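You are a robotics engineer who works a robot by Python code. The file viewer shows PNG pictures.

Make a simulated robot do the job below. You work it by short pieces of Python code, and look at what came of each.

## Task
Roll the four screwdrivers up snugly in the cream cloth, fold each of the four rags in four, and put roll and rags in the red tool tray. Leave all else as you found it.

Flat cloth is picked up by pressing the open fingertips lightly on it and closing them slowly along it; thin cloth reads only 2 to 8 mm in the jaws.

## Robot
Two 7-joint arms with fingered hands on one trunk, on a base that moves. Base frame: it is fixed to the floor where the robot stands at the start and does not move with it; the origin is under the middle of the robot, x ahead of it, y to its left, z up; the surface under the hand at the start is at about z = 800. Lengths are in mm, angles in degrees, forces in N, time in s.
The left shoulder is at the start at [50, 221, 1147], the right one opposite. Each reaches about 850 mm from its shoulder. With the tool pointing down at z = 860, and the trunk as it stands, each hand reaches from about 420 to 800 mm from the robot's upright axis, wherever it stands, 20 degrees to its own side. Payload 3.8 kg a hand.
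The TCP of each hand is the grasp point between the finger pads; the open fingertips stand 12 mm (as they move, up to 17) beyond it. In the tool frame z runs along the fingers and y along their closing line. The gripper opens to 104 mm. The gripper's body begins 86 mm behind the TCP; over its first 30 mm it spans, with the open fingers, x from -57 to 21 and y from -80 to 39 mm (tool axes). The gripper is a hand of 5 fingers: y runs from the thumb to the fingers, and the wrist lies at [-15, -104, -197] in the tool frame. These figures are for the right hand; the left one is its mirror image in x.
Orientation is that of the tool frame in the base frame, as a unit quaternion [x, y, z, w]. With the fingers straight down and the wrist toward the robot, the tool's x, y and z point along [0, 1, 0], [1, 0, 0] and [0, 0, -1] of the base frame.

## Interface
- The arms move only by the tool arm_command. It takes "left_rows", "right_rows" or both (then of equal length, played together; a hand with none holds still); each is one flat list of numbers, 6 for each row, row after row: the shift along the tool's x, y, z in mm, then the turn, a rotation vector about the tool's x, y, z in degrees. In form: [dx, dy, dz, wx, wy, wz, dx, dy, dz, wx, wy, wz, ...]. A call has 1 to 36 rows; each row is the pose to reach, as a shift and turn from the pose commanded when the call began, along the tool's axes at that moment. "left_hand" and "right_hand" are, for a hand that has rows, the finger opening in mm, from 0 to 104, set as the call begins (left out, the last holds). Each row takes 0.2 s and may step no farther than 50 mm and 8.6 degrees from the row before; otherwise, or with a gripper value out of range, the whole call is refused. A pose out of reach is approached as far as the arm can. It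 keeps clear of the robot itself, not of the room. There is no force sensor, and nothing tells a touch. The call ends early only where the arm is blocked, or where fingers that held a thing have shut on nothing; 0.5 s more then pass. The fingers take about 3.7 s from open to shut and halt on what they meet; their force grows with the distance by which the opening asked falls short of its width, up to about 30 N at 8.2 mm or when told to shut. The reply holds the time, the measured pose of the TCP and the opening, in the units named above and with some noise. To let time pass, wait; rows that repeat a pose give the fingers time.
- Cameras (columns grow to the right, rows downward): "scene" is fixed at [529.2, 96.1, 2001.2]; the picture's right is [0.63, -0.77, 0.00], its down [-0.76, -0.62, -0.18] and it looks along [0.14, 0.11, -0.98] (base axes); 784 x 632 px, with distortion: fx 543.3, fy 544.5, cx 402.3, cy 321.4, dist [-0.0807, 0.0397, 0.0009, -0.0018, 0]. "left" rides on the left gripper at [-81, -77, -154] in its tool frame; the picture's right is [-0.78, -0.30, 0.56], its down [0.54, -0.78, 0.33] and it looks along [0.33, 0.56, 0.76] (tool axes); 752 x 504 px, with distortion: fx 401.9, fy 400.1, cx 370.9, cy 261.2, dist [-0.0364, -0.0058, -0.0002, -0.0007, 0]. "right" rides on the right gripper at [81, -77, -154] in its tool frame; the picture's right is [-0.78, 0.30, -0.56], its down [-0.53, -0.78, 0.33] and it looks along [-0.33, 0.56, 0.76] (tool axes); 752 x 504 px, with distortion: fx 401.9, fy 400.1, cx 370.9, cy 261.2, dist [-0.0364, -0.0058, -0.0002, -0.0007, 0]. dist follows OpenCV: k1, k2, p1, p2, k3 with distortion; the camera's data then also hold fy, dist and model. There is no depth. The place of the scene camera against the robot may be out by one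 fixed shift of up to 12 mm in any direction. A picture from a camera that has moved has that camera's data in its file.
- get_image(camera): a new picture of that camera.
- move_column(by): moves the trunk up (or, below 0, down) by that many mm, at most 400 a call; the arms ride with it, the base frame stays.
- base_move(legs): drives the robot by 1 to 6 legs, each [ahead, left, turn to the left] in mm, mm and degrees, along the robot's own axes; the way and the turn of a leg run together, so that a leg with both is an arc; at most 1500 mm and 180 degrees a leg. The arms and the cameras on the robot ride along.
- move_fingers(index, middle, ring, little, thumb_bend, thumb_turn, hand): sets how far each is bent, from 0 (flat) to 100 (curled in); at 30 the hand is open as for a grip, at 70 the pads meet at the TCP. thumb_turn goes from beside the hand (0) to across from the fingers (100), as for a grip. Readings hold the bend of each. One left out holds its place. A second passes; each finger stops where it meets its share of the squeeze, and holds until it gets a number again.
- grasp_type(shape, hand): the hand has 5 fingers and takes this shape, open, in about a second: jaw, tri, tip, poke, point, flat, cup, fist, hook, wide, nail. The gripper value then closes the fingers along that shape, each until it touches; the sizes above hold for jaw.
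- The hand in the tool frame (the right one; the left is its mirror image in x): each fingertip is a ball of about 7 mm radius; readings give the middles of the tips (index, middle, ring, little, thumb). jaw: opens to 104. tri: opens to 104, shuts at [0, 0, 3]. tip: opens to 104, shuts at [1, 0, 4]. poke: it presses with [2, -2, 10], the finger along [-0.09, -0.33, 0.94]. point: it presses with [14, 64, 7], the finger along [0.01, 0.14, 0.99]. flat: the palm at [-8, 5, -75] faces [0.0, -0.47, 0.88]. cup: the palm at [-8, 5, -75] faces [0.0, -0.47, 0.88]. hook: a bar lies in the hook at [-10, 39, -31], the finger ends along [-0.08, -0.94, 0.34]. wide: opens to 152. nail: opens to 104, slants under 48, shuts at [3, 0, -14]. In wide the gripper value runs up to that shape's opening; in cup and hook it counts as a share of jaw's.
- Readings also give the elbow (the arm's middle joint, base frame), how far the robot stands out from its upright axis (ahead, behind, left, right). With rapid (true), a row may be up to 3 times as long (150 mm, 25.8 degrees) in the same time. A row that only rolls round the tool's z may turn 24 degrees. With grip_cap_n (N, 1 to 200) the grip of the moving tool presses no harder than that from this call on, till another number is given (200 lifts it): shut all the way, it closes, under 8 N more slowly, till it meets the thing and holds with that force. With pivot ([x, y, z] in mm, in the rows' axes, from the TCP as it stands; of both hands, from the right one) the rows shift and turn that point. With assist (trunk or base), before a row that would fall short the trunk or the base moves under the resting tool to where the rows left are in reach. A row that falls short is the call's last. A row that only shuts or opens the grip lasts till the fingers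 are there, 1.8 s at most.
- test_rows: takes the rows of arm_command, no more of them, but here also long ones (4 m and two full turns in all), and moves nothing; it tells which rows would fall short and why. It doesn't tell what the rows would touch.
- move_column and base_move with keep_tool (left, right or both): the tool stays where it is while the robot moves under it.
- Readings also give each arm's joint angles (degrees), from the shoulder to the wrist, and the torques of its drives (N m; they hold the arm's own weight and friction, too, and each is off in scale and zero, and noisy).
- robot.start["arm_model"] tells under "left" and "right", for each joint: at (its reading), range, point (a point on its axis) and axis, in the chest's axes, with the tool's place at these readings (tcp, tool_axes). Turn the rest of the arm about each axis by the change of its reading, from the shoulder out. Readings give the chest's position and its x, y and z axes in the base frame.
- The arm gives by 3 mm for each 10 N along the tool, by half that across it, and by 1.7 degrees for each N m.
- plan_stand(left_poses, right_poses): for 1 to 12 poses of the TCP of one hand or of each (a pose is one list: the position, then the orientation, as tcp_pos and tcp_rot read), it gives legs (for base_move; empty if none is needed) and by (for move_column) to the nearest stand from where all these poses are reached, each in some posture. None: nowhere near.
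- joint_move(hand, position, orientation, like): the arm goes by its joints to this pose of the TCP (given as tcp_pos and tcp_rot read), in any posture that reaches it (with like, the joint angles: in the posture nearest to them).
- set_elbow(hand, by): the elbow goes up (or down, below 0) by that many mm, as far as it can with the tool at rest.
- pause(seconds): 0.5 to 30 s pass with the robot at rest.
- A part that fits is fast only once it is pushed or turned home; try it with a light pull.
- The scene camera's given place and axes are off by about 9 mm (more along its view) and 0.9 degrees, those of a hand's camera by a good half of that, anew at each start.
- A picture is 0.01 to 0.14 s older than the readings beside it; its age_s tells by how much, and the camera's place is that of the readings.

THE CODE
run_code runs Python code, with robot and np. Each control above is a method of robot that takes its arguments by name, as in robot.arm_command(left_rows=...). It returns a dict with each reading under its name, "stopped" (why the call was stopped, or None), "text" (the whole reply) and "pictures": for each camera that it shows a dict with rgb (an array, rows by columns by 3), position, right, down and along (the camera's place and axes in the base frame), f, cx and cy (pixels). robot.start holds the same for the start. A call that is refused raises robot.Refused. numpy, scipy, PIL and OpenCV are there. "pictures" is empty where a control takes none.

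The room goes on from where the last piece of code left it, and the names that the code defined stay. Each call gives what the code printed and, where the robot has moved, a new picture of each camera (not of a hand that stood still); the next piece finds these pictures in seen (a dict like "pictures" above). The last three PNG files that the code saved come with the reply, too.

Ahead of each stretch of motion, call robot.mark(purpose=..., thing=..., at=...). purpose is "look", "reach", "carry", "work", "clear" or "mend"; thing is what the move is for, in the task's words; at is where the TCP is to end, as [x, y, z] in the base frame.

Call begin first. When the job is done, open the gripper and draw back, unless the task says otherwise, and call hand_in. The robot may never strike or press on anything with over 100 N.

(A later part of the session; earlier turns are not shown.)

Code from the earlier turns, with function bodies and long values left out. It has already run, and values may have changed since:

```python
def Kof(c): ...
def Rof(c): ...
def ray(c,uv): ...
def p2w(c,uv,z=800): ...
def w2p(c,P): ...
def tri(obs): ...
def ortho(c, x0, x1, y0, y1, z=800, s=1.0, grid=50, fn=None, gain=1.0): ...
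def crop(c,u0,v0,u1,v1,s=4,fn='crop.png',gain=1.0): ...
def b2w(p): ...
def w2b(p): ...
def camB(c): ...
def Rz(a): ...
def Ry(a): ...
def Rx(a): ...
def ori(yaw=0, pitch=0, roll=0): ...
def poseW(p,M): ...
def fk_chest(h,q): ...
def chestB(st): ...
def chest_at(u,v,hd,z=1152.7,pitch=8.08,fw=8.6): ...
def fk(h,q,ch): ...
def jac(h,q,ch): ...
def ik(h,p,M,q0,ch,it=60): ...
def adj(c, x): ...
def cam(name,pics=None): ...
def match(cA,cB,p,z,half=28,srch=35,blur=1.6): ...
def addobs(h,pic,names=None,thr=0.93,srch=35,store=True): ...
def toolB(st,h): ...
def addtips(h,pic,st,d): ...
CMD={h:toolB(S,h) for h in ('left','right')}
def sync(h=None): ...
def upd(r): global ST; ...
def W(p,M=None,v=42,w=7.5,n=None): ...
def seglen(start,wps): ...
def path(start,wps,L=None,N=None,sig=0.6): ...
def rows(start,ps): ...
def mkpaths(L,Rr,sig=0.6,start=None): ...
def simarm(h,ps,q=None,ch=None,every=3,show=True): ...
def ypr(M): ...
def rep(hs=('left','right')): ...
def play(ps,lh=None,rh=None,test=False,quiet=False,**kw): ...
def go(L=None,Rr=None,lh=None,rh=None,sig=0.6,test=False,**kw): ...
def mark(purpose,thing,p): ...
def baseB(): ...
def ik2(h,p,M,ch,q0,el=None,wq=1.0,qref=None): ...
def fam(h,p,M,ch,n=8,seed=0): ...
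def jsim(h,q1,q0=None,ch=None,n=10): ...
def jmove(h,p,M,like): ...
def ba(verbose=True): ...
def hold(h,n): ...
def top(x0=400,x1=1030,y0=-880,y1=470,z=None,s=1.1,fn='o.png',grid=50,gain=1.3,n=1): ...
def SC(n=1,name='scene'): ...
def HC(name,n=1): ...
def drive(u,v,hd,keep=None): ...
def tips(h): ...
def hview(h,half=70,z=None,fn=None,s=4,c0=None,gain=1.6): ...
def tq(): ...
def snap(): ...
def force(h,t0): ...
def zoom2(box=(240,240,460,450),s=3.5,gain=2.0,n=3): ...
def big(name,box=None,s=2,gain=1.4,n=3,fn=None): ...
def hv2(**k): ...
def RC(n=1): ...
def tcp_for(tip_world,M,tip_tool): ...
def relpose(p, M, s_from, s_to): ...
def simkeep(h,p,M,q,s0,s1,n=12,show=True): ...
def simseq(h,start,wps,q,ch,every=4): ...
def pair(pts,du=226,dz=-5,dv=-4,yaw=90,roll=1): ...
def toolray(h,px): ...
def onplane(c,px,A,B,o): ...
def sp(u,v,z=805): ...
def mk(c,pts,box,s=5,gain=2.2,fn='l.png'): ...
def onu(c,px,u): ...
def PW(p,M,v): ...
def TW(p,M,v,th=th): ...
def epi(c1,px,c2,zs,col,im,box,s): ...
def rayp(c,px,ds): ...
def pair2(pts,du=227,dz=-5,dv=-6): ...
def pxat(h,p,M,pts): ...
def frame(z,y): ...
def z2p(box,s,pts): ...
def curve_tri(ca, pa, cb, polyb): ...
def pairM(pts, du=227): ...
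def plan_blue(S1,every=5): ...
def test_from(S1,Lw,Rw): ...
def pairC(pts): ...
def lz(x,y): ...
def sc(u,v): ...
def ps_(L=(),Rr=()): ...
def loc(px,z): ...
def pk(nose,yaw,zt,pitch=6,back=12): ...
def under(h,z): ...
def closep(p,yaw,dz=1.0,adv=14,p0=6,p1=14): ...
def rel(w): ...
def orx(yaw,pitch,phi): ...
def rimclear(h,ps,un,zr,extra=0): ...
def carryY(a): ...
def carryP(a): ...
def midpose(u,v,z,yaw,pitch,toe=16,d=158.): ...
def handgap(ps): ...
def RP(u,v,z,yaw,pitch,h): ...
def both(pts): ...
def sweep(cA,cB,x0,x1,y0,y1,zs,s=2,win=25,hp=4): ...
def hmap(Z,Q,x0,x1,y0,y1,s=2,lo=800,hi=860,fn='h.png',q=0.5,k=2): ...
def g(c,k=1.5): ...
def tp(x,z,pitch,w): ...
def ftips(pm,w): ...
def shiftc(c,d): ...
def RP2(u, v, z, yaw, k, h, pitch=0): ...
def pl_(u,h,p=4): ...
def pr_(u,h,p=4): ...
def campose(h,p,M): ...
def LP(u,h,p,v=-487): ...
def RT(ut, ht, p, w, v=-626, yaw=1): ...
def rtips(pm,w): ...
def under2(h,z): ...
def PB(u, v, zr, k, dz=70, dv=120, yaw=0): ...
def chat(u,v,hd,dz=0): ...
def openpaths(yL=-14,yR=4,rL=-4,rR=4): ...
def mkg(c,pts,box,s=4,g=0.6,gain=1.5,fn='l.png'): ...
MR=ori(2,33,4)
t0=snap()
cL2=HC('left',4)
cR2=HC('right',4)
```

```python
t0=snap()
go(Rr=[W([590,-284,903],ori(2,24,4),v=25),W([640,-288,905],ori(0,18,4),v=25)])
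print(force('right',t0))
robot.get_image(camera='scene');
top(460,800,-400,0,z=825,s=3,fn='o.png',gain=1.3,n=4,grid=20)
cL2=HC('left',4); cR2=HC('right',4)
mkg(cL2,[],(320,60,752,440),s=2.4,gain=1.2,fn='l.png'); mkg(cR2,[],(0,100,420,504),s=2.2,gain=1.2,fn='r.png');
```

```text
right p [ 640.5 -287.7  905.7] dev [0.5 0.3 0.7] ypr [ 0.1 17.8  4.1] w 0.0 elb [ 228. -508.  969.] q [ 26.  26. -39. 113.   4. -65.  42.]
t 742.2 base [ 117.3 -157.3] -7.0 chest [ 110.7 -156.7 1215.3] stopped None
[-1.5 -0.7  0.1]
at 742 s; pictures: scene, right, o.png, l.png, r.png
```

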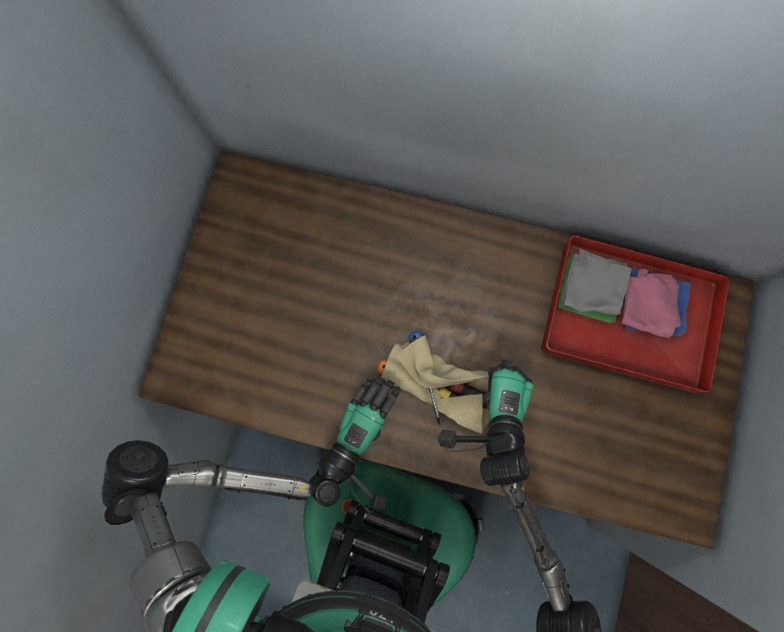

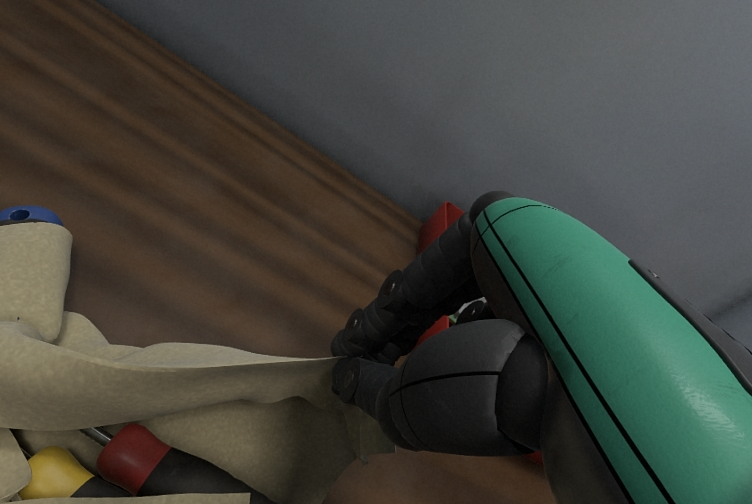

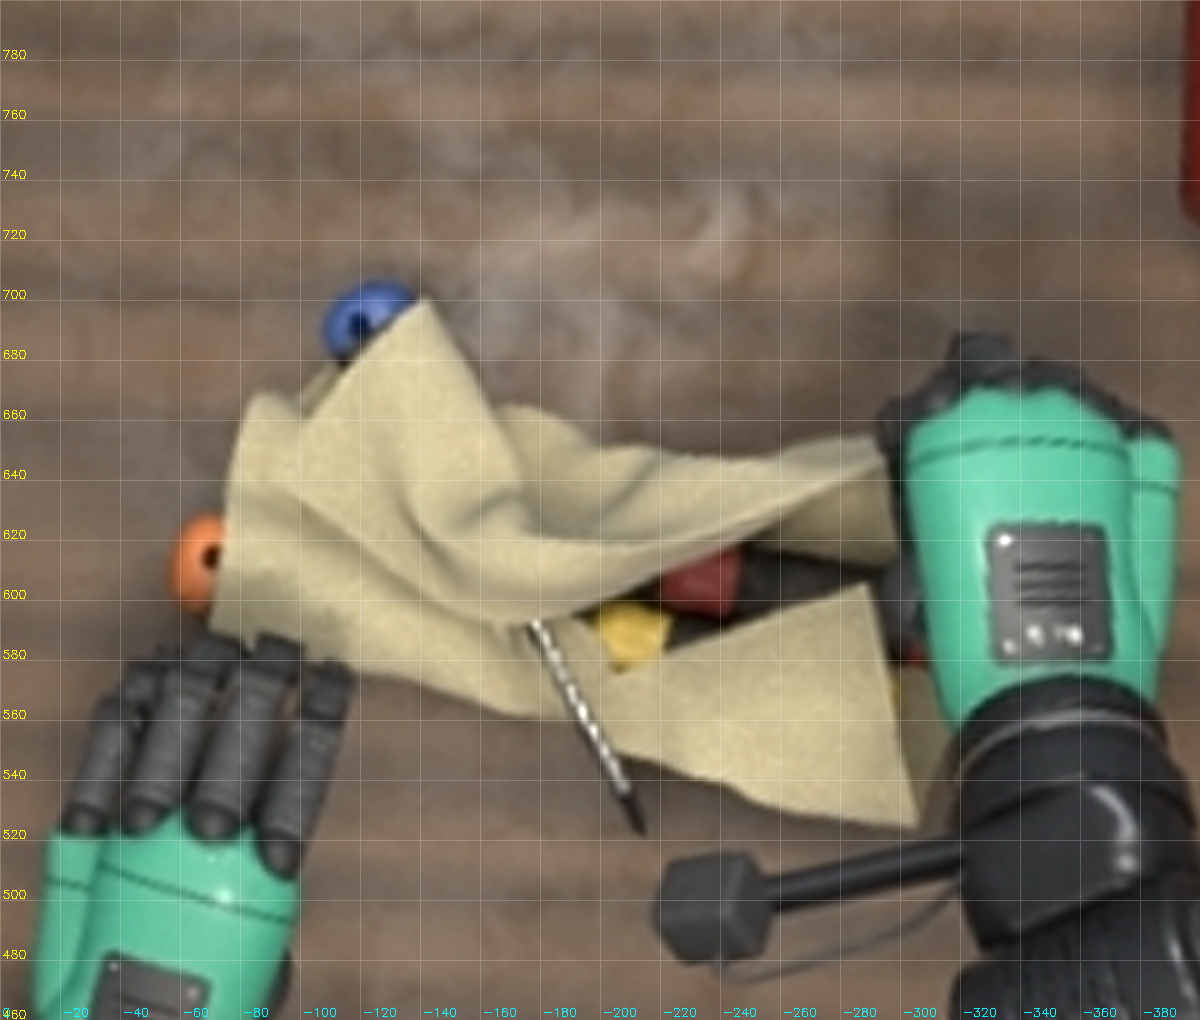

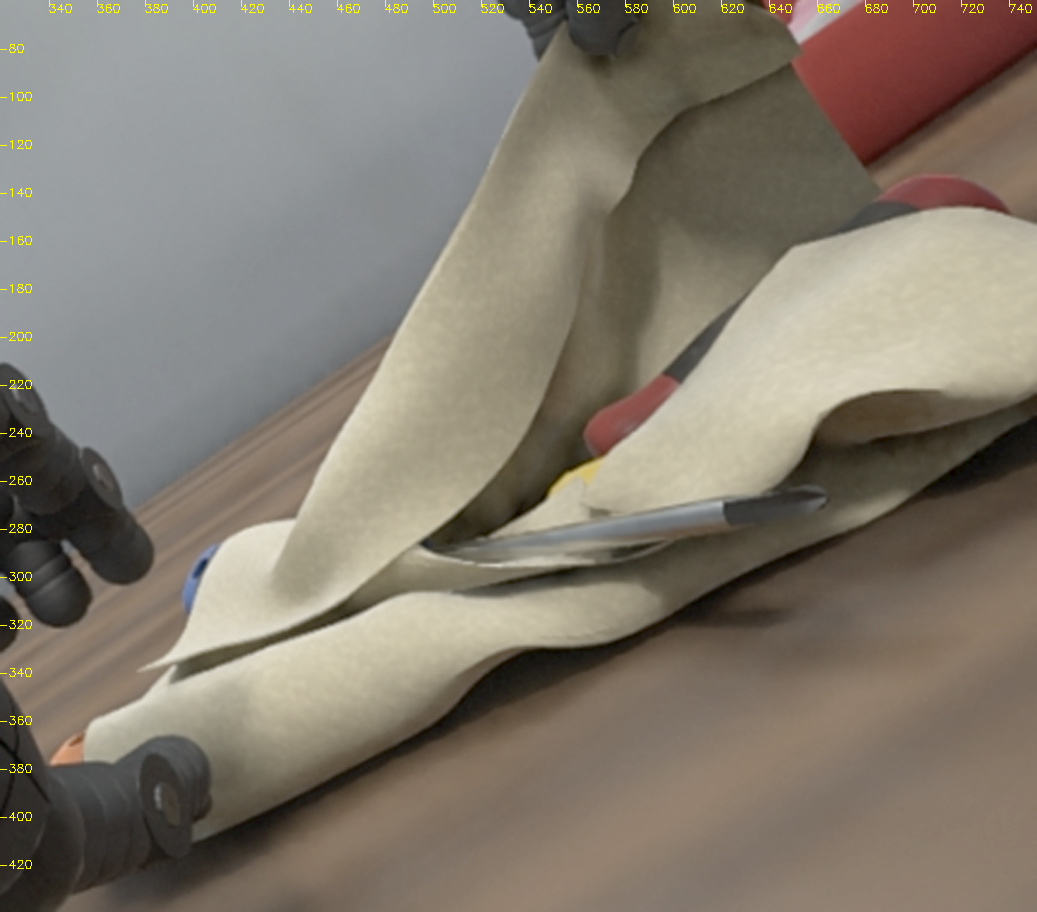

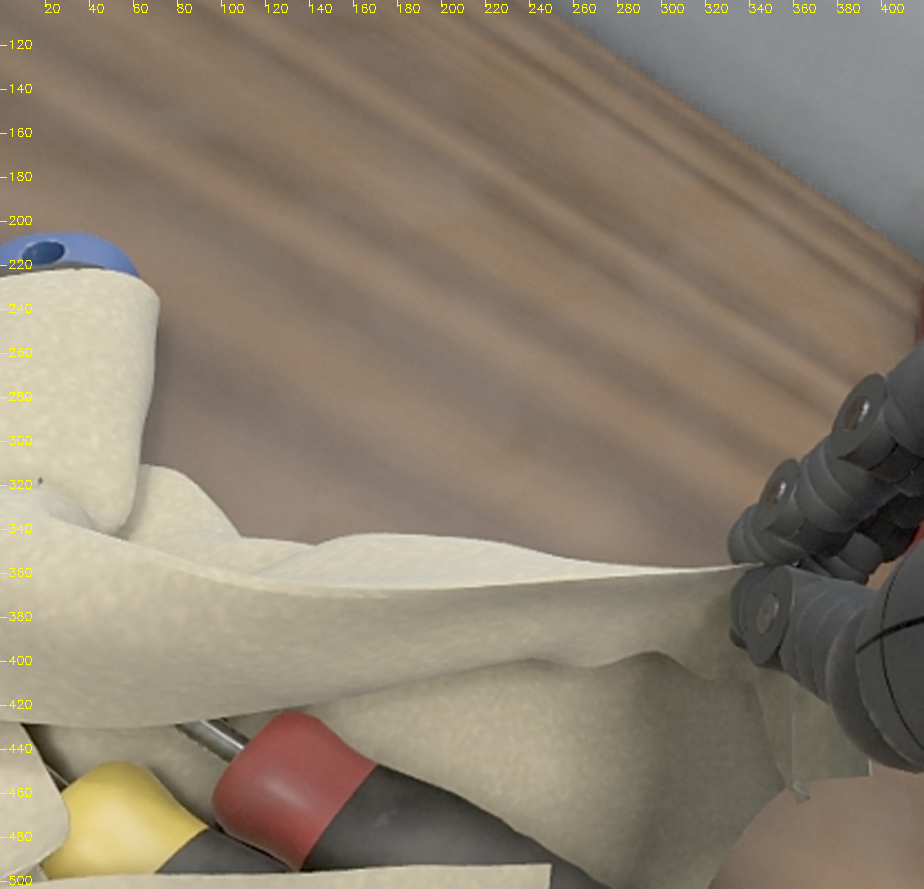

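```python
t0=snap()
go(Rr=[W([680,-292,898],ori(-2,13,4),v=25),W([722,-298,868],ori(-4,6,4),v=25)])
print(force('right',t0))
robot.get_image(camera='scene');
top(460,820,-400,0,z=825,s=3,fn='o.png',gain=1.3,n=4,grid=20)
cL2=HC('left',4); cR2=HC('right',4)
mkg(cL2,[],(320,60,752,440),s=2.4,gain=1.2,fn='l.png')
```

```text
right p [ 722.8 -297.9  868. ] dev [0.8 0.1 0. ] ypr [-4.1  5.9  3.9] w 0.0 elb [ 305. -460.  996.] q [ 41.  15. -39.  83.  12. -66.  36.]
t 743.7 base [ 117.3 -157.2] -7.0 chest [ 111.  -156.7 1215.3] stopped None
[ 1.2 -0.3 -1.5]
at 744 s; pictures: scene, right, o.png, l.png
```

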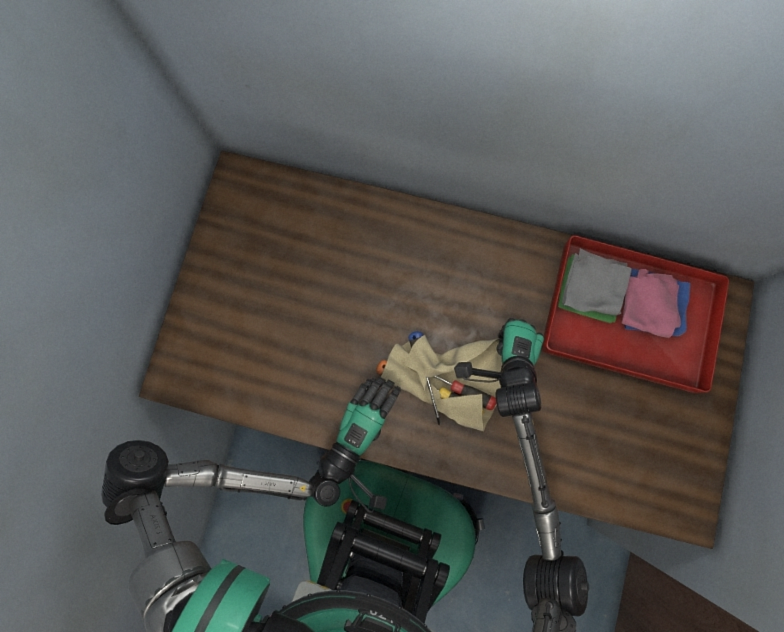

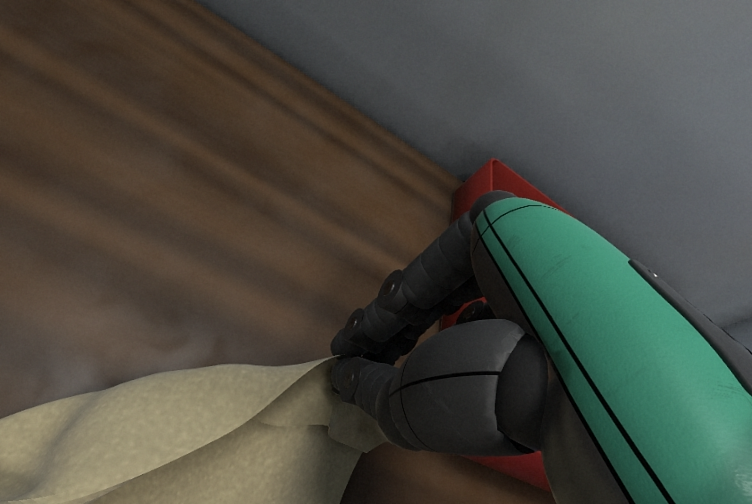

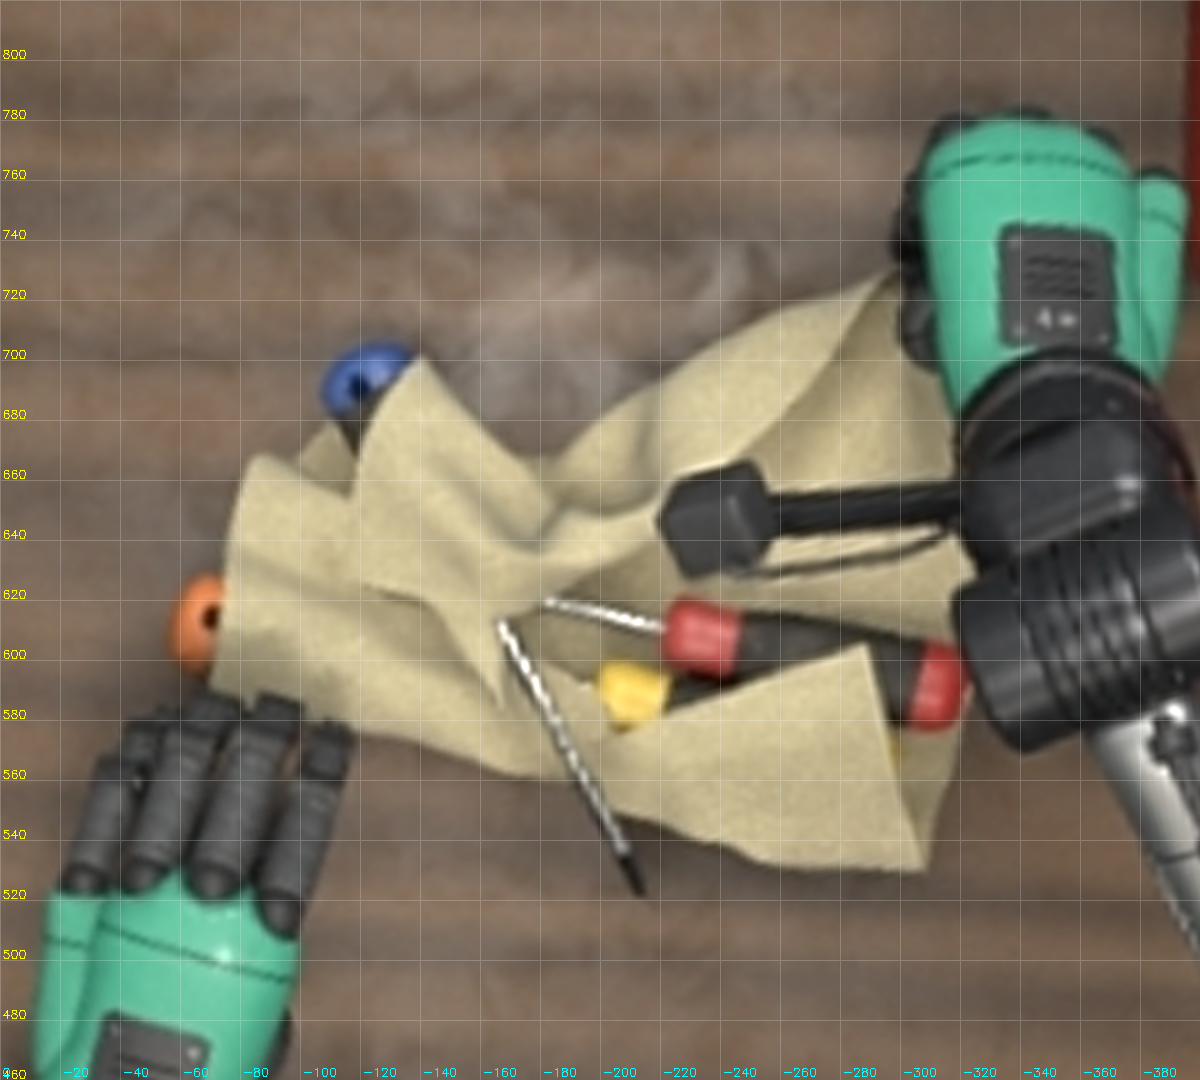

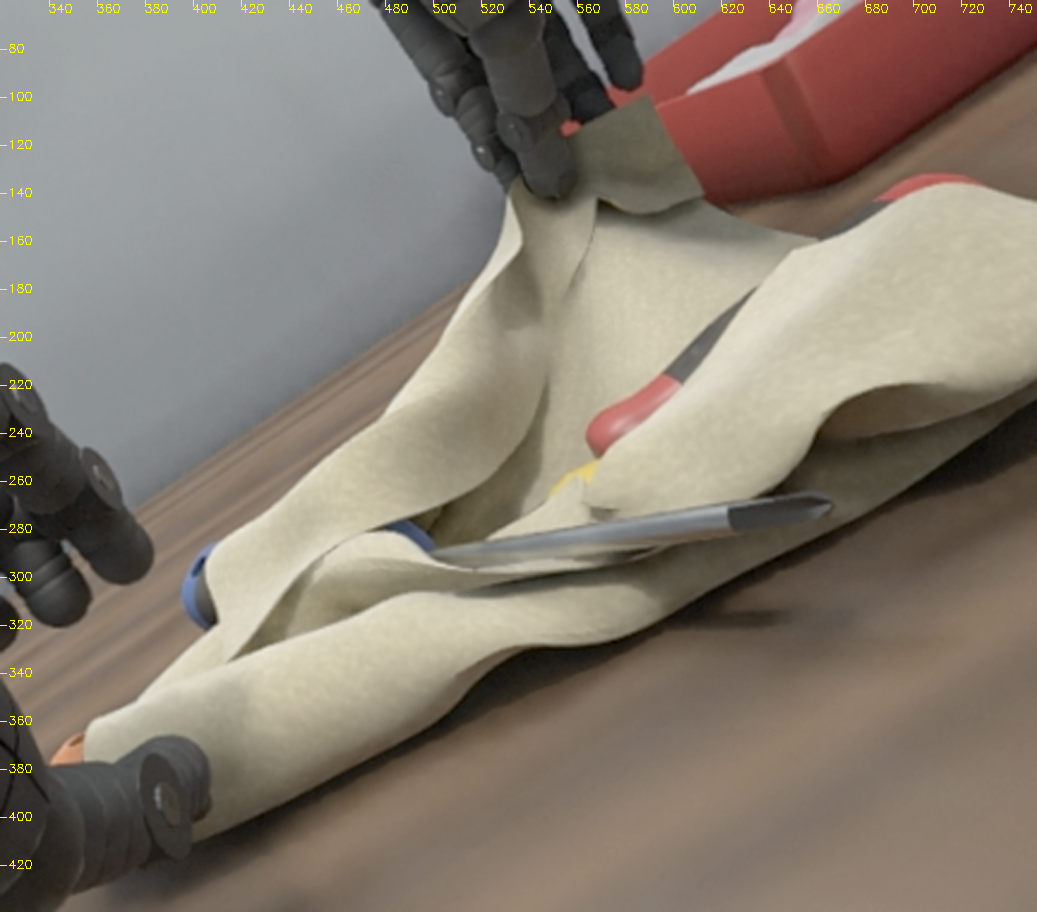

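```python
cS=cam('scene',{'scene':SC(4)}); cSl=shiftc(cS,[-3,3,0])
hs=np.array([w2p(cS,[u,v,825]) for u,v in [(626,-118),(621,-143),(613,-165),(620,-185),(635,-205),(648,-222),(680,-265),(690,-290)]])
hl=np.array([(420,332),(440,303),(460,285),(480,279),(510,266),(535,245),(548,215),(560,180)],float)
print(curve_tri(cL2,hl,cSl,hs).round())
print('tip',tri([(cL2,(665,270)),(cSl,w2p(cS,[522,-213,825]))]))
print('shaft root',tri([(cL2,(500,290)),(cSl,w2p(cS,[612,-167,825]))]))
print('yellow front',tri([(cL2,(552,262)),(cSl,w2p(cS,[590,-202,825]))]))
print('butt',tri([(cL2,(400,298)),(cSl,w2p(cS,[692,-118,825]))]))
```

```text
[[ 623. -116.  821.]
 [ 618. -137.  832.]
 [ 612. -153.  837.]
 [ 610. -165.  833.]
 [ 621. -187.  825.]
 [ 642. -215.  819.]
 [ 661. -240.  826.]
 [ 679. -269.  837.]]
tip (array([ 518.5, -210.7,  828.1]), [array([-2.8,  1.2]), array([0.4, 0.3])])
shaft root (array([ 608.7, -167.5,  821.1]), [array([-5.1,  3. ]), array([1.5, 0.7])])
yellow front (array([ 586.8, -199.1,  826.6]), [array([-0.4,  0.2]), array([0.1, 0.1])])
butt (array([ 688.4, -115.3,  828.8]), [array([-0.3,  0.2]), array([0.1, 0. ])])
at 744 s; pictures: none, as the robot has not moved
```

```python
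cs=np.array([w2p(cS,[u,v,825]) for u,v in [(665,-135),(645,-160),(636,-178),(642,-200),(650,-218),(668,-248),(700,-275),(722,-290)]])
cl=np.array([(420,280),(440,266),(460,250),(480,232),(497,208),(515,185),(537,160)],float)
print(curve_tri(cL2,cl,cSl,cs).round())
L=[W([575,-130,880],ori(-15,38,-4)),W([612,-185,878],ori(-16,28,-4))]
ps=mkpaths(L,None); print(handgap(ps)); play(ps,test=True)
```

```text
[[ 657. -136.  841.]
 [ 643. -152.  845.]
 [ 634. -168.  849.]
 [ 633. -185.  851.]
 [ 640. -205.  857.]
 [ 652. -227.  860.]
 [ 690. -267.  858.]]
[121.  89.  65.  56.]
4 rows: every row is in reach
left fingertips at the last pose, as now bent (base frame): [[655.0, 91.0, 885.0], [653.0, 108.0, 884.0], [650.0, 123.0, 887.0], [644.0, 140.0, 898.0], [614.0, 90.0, 864.0]]
at 744 s; pictures: scene
```

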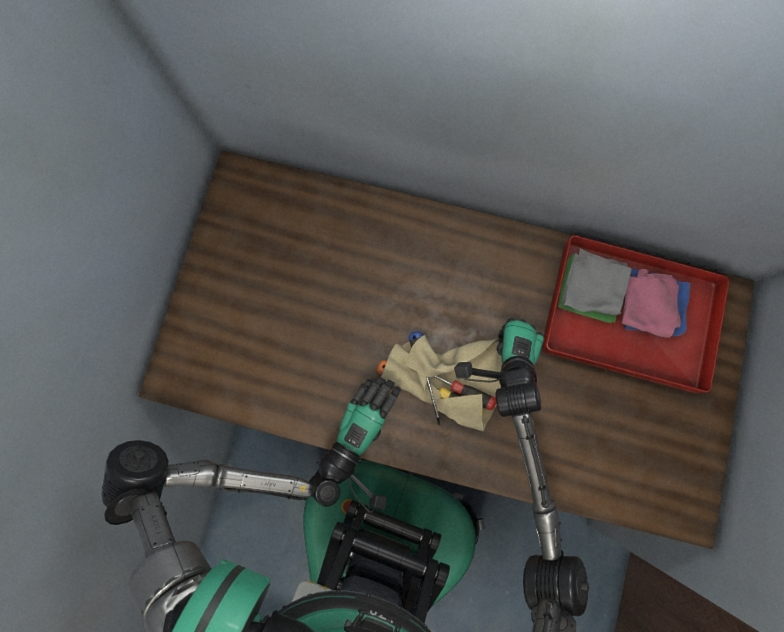

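```python
ML=ori(-12,25,-2)
L=[W([575,-130,882],ori(-14,38,-4)),W([620,-186,872],ori(-12,28,-2)),W([635,-189,843],ML,v=16)]
ps=mkpaths(L,None); print(handgap(ps))
mark('mend','cream cloth',[635,-189,843])
play(ps,lh=36)
t0=snap()
print(tips('left').round())
big('left',s=1.6,gain=1.5)
```

```text
[119.  85.  66.  69.  80.  79.]
left p [ 634.9 -188.8  842.7] dev [-0.1  0.2 -0.3] ypr [-12.   25.3  -2.2] w 35.5 elb [ 394.  182. 1057.] q [ 57.  36. -90. 107. -10. -65.  92.]
t 745.5 base [ 117.3 -157.3] -7.0 chest [ 111.1 -156.8 1214.7] stopped None
[[ 657. -200.  851.]
 [ 661. -184.  850.]
 [ 664. -168.  853.]
 [ 664. -151.  864.]
 [ 613. -184.  829.]]
at 746 s; pictures: scene, left, left.png
```

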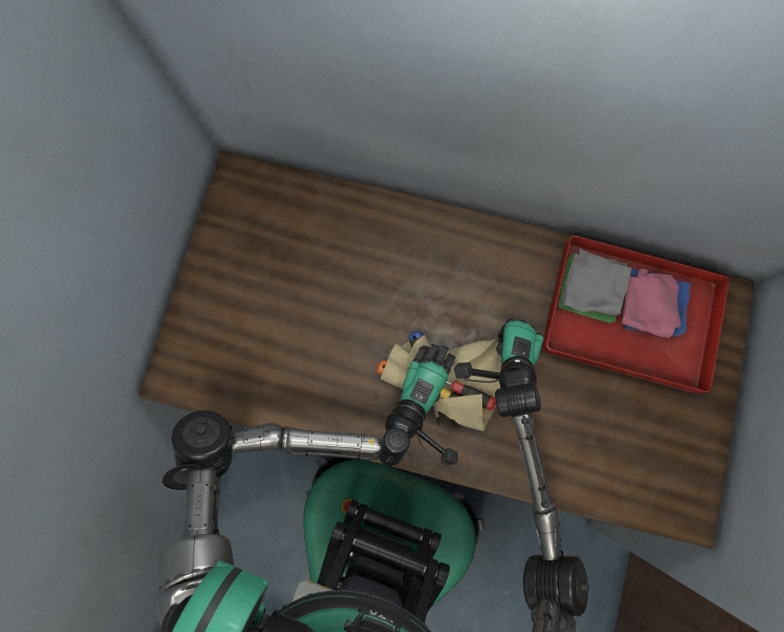

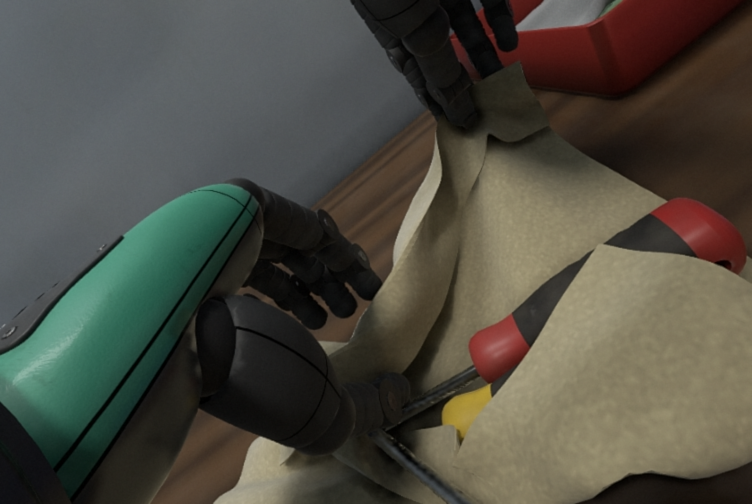

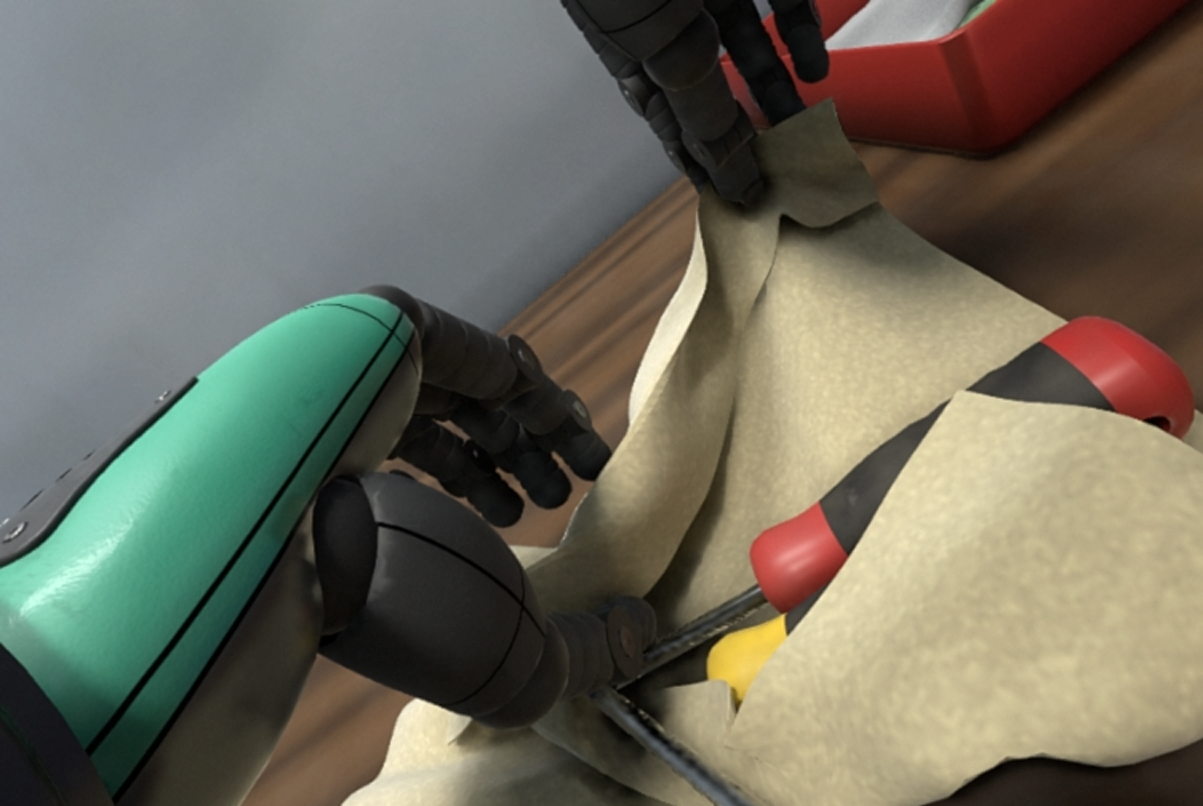

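```python
go(L=[W([636,-189,841],ML,n=3),W([636,-189,841],ML,n=3)],lh=0,grip_cap_n=20)
print(tips('left').round(),force('left',t0))
L=[W([645,-186,870],ori(-16,22,-5),v=20),W([690,-178,895],ori(-22,14,-9),v=25)]
Rr=[W([724,-300,866],ori(-1,6,6)),W([728,-302,864],ori(4,6,9))]
ps=mkpaths(L,Rr); print(handgap(ps)); play(ps)
print(force('left',t0))
robot.get_image(camera='scene');
top(460,820,-400,0,z=825,s=3,fn='o.png',gain=1.3,n=3,grid=20)
```

```text
left p [ 636.  -189.   840.8] dev [-0.   0.  -0.2] ypr [-12.2  25.   -1.8] w 0.0 elb [ 394.  180. 1057.] q [ 57.  36. -90. 107. -10. -65.  92.]
t 748.9 base [ 117.3 -157.3] -7.0 chest [ 111.2 -156.9 1214.7] stopped None
[[ 640. -200.  839.]
 [ 643. -181.  837.]
 [ 642. -162.  840.]
 [ 642. -147.  850.]
 [ 632. -189.  836.]] [ 0.9 -0.7  0.4]
[80. 80. 72. 58. 55.]
left p [ 690.6 -177.6  895.2] dev [0.6 0.4 0.2] ypr [-21.9  14.   -9. ] w 0.0 elb [ 417.  204. 1127.] q [ 73.  42. -90. 100.  29. -42.  70.]
right p [ 728.7 -302.2  864.8] dev [ 0.7 -0.2  0.8] ypr [3.9 5.9 9.2] w 0.0 elb [ 305. -477. 1003.] q [ 42.  18. -37.  80.  27. -59.  25.]
t 750.4 base [ 117.3 -157.3] -7.0 chest [ 111.2 -157.  1215. ] stopped None
[-1.1  2.2 -1.4]
at 751 s; pictures: scene, right, left, o.png
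```

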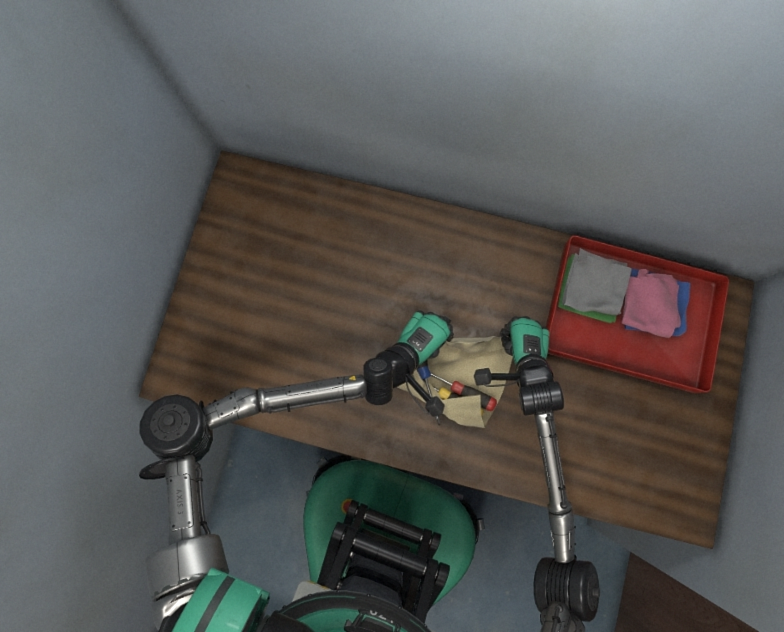

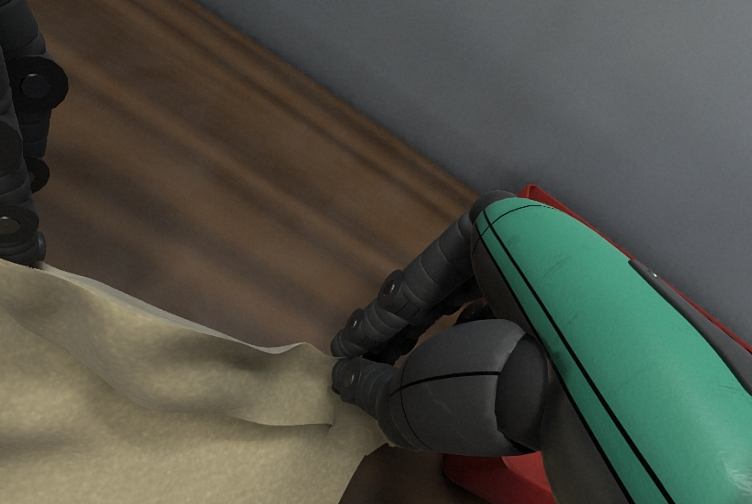

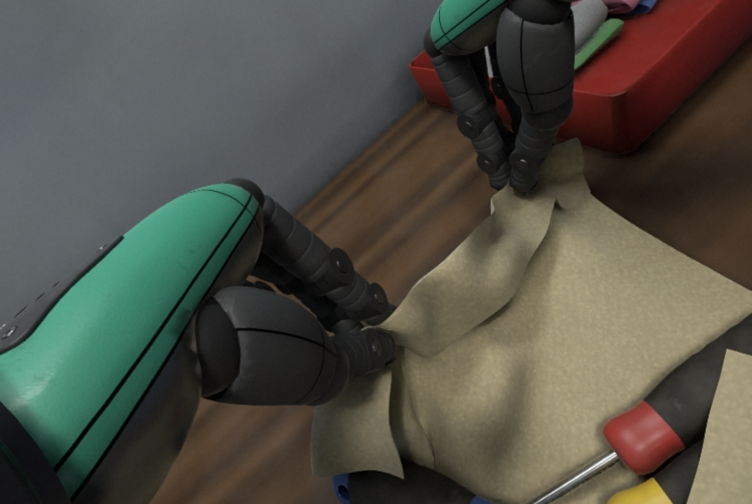

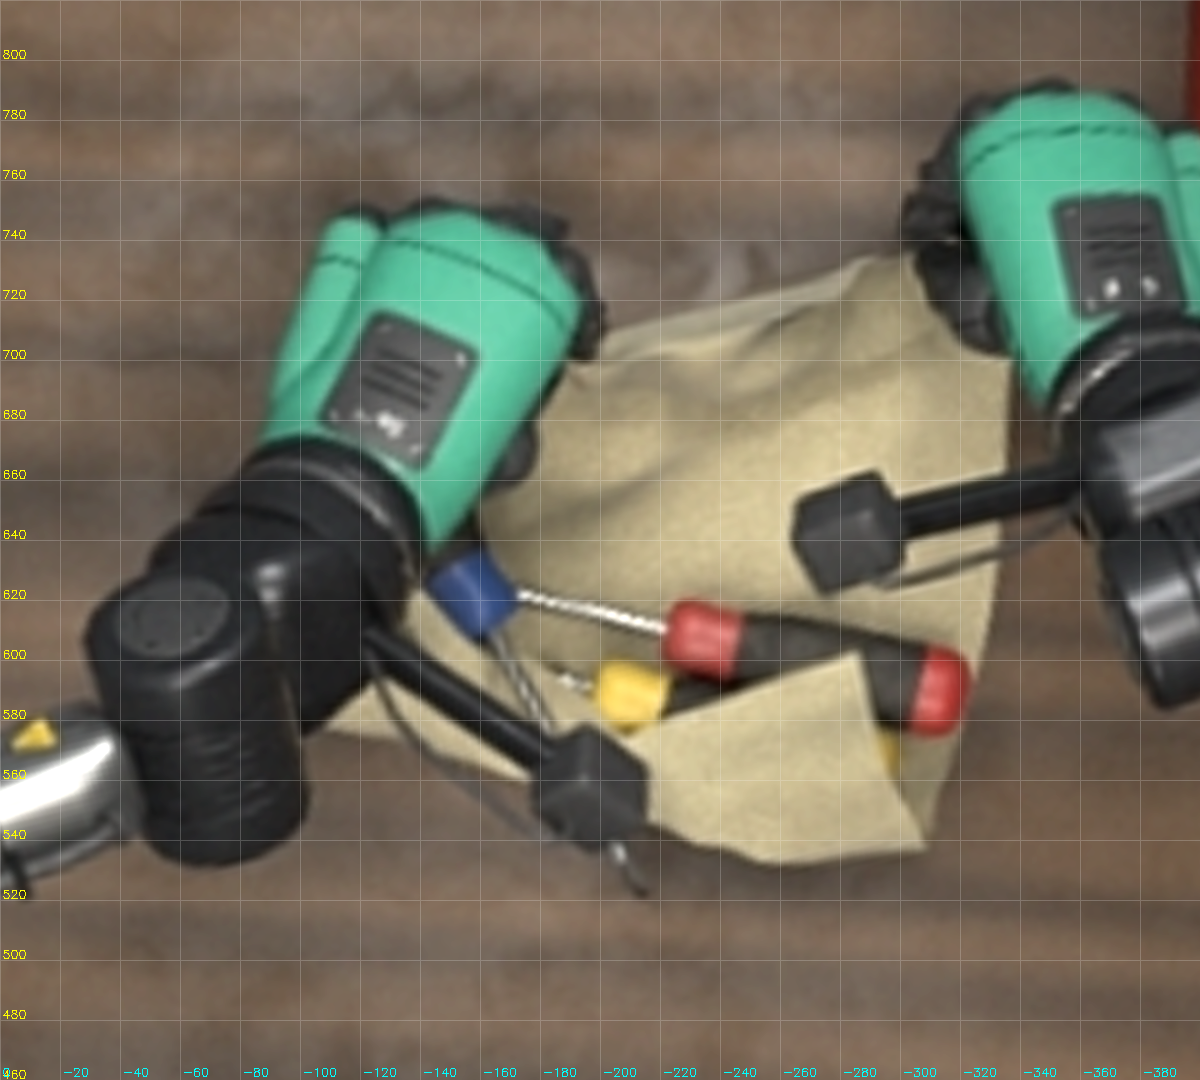

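```python
L=[W([740,-168,878],ori(-20,6,-9),v=25),W([775,-160,838],ori(-18,-2,-9),v=22),W([786,-160,819],ori(-18,-5,-9),v=14)]
Rr=[W([742,-302,850],ori(4,3,9)),W([758,-301,826],ori(2,-2,9)),W([766,-301,813],ori(2,-5,9))]
ps=mkpaths(L,Rr); print(handgap(ps)); play(ps,test=True)
```

```text
[48. 38. 30. 24. 20. 17. 15. 14.]
8 rows: every row is in reach
left fingertips at the last pose, as now bent (base frame): [[785.0, 181.0, 815.0], [781.0, 199.0, 812.0], [775.0, 216.0, 813.0], [776.0, 233.0, 824.0], [773.0, 188.0, 816.0]]
right fingertips at the last pose, as now bent (base frame): [[822.0, 61.0, 810.0], [828.0, 46.0, 807.0], [833.0, 29.0, 808.0], [844.0, 16.0, 818.0], [815.0, 50.0, 810.0]]
at 751 s; pictures: scene
```

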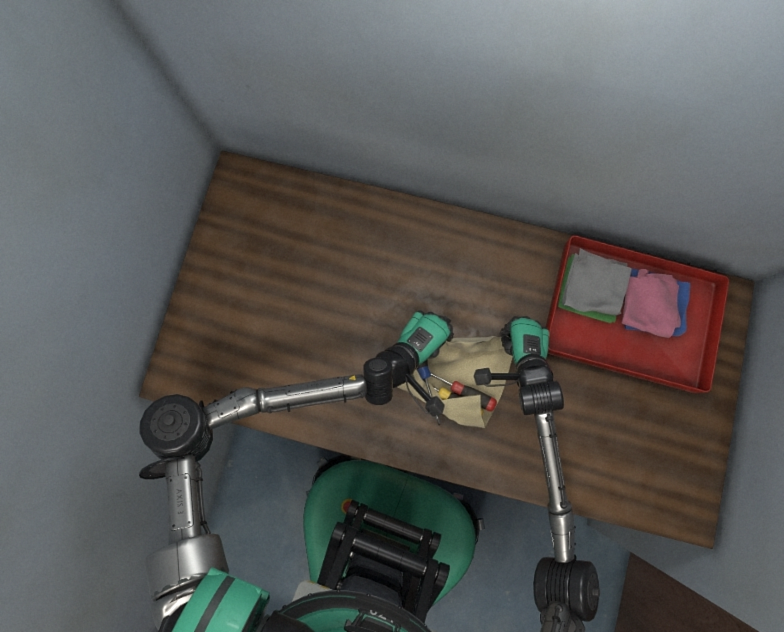

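```python
L=[W([740,-168,878],ori(-22,6,-9),v=25),W([775,-160,838],ori(-22,0,-9),v=22),W([786,-160,820],ori(-22,-3,-9),v=14)]
Rr=[W([742,-302,850],ori(4,3,9)),W([758,-301,826],ori(3,0,9)),W([766,-301,814],ori(3,-3,9))]
ps=mkpaths(L,Rr); print(handgap(ps)); play(ps)
robot.get_image(camera='scene');
top(460,860,-400,0,z=815,s=2.6,fn='o.png',gain=1.3,n=3,grid=20)
```

```text
[48. 40. 34. 31. 29. 27. 25. 23.]
left p [ 786.4 -160.8  820.6] dev [ 0.4 -0.8  0.6] ypr [-22.2  -2.8  -9.1] w 0.0 elb [ 455.   90. 1120.] q [ 76.  19. -92.  49.  78. -37.  22.]
right p [ 766.3 -301.   814.7] dev [ 0.3 -0.   0.7] ypr [ 3.  -2.9  9.1] w 0.0 elb [ 355. -428. 1038.] q [ 53.   7. -39.  50.  32. -55.  16.]
t 752.8 base [ 117.3 -157.3] -7.0 chest [ 110.7 -157.  1215.2] stopped None
at 753 s; pictures: scene, right, left, o.png
```

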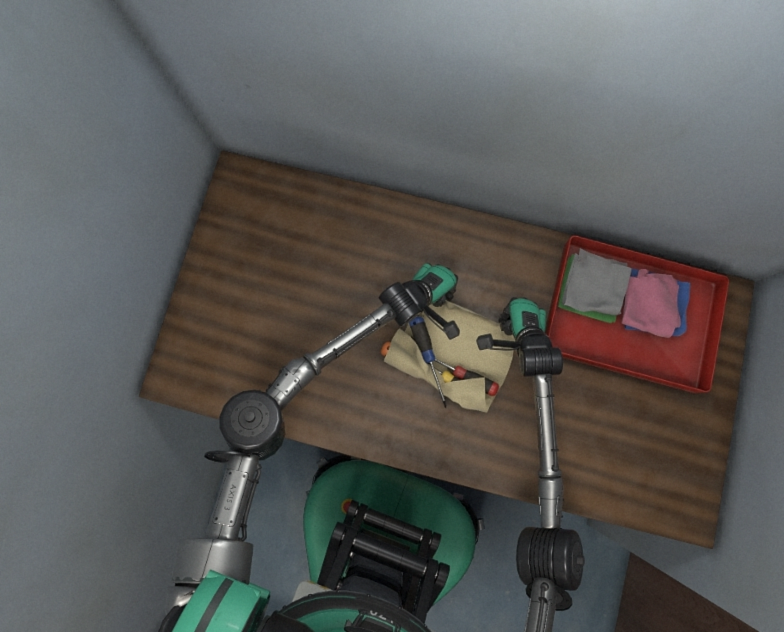

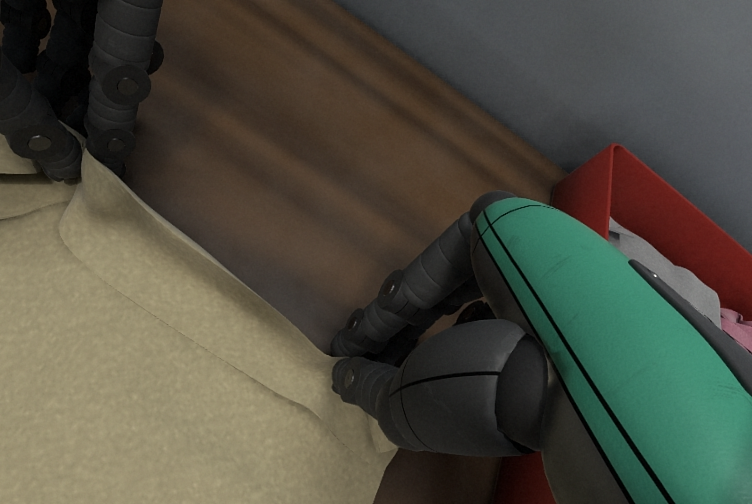

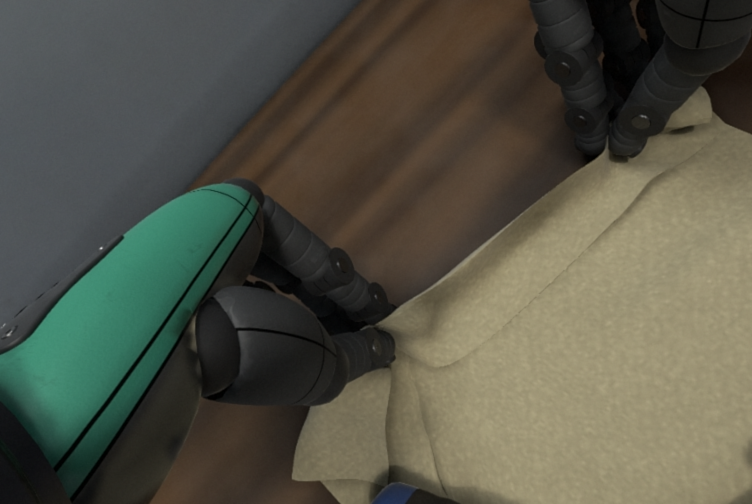

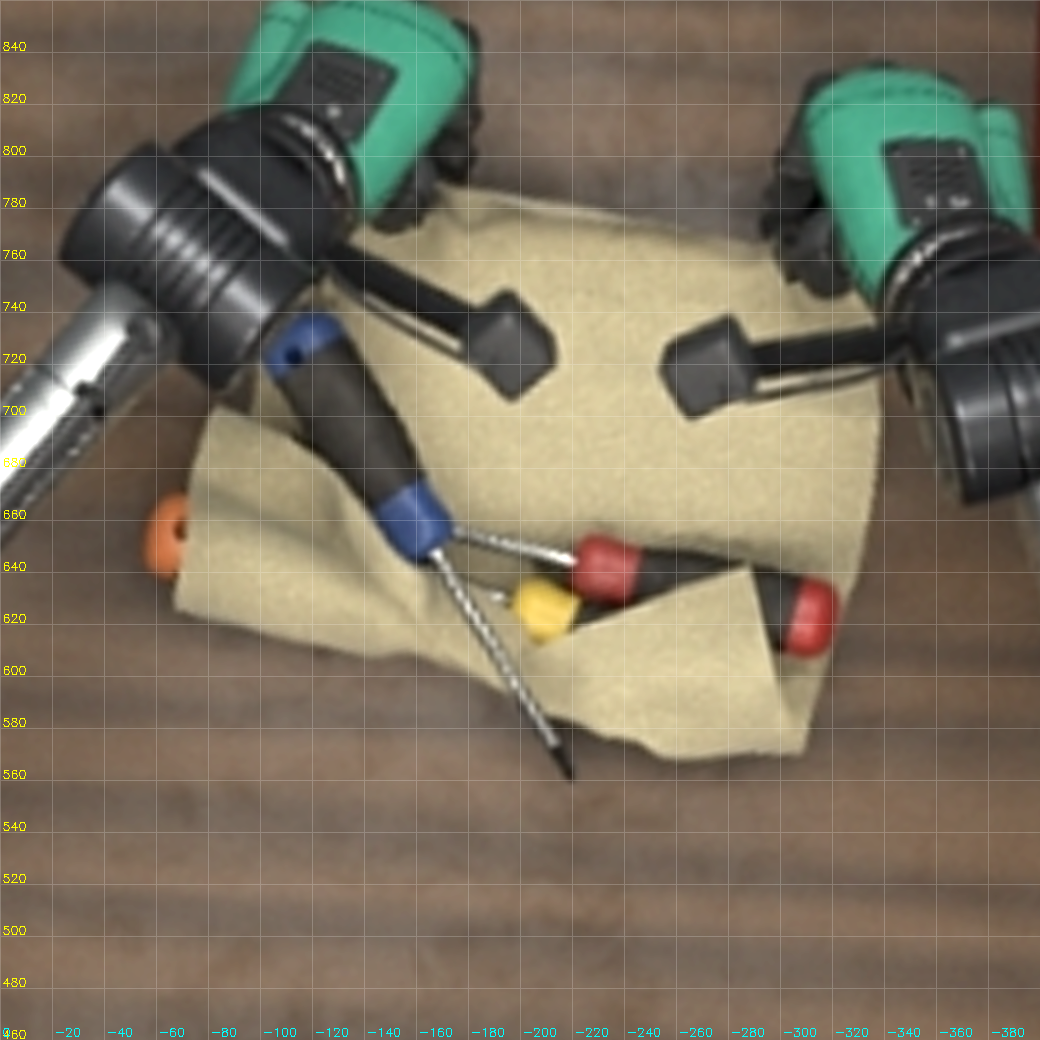

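```python
pL0=CMD['left'][0]
mark('mend','cream cloth',[800,-75,900])
go(L=[W(pL0+[1,0,2],None,n=2),W(pL0+[3,0,14],None,n=2),W(pL0+[8,20,55],ori(-20,2,-9),v=25),W([800,-75,900],ori(-18,8,-9),v=35)],lh=44)
robot.get_image(camera='scene');
top(480,880,-400,0,z=815,s=2.6,fn='o.png',gain=1.3,n=3,grid=20)
cL3=HC('left',4); big('left',s=1.6,gain=1.5); big('right',s=1.6,gain=1.5)
```

```text
left p [799.4 -74.4 900.2] dev [-0.6  0.6  0.2] ypr [-18.3   8.3  -9.1] w 42.8 elb [ 431.  196. 1156.] q [ 82.  41. -93.  74.  67. -32.  36.]
t 755.9 base [ 117.3 -157.3] -7.0 chest [ 111.2 -156.4 1214.2] stopped None
at 756 s; pictures: scene, left, o.png, left.png, right.png
```

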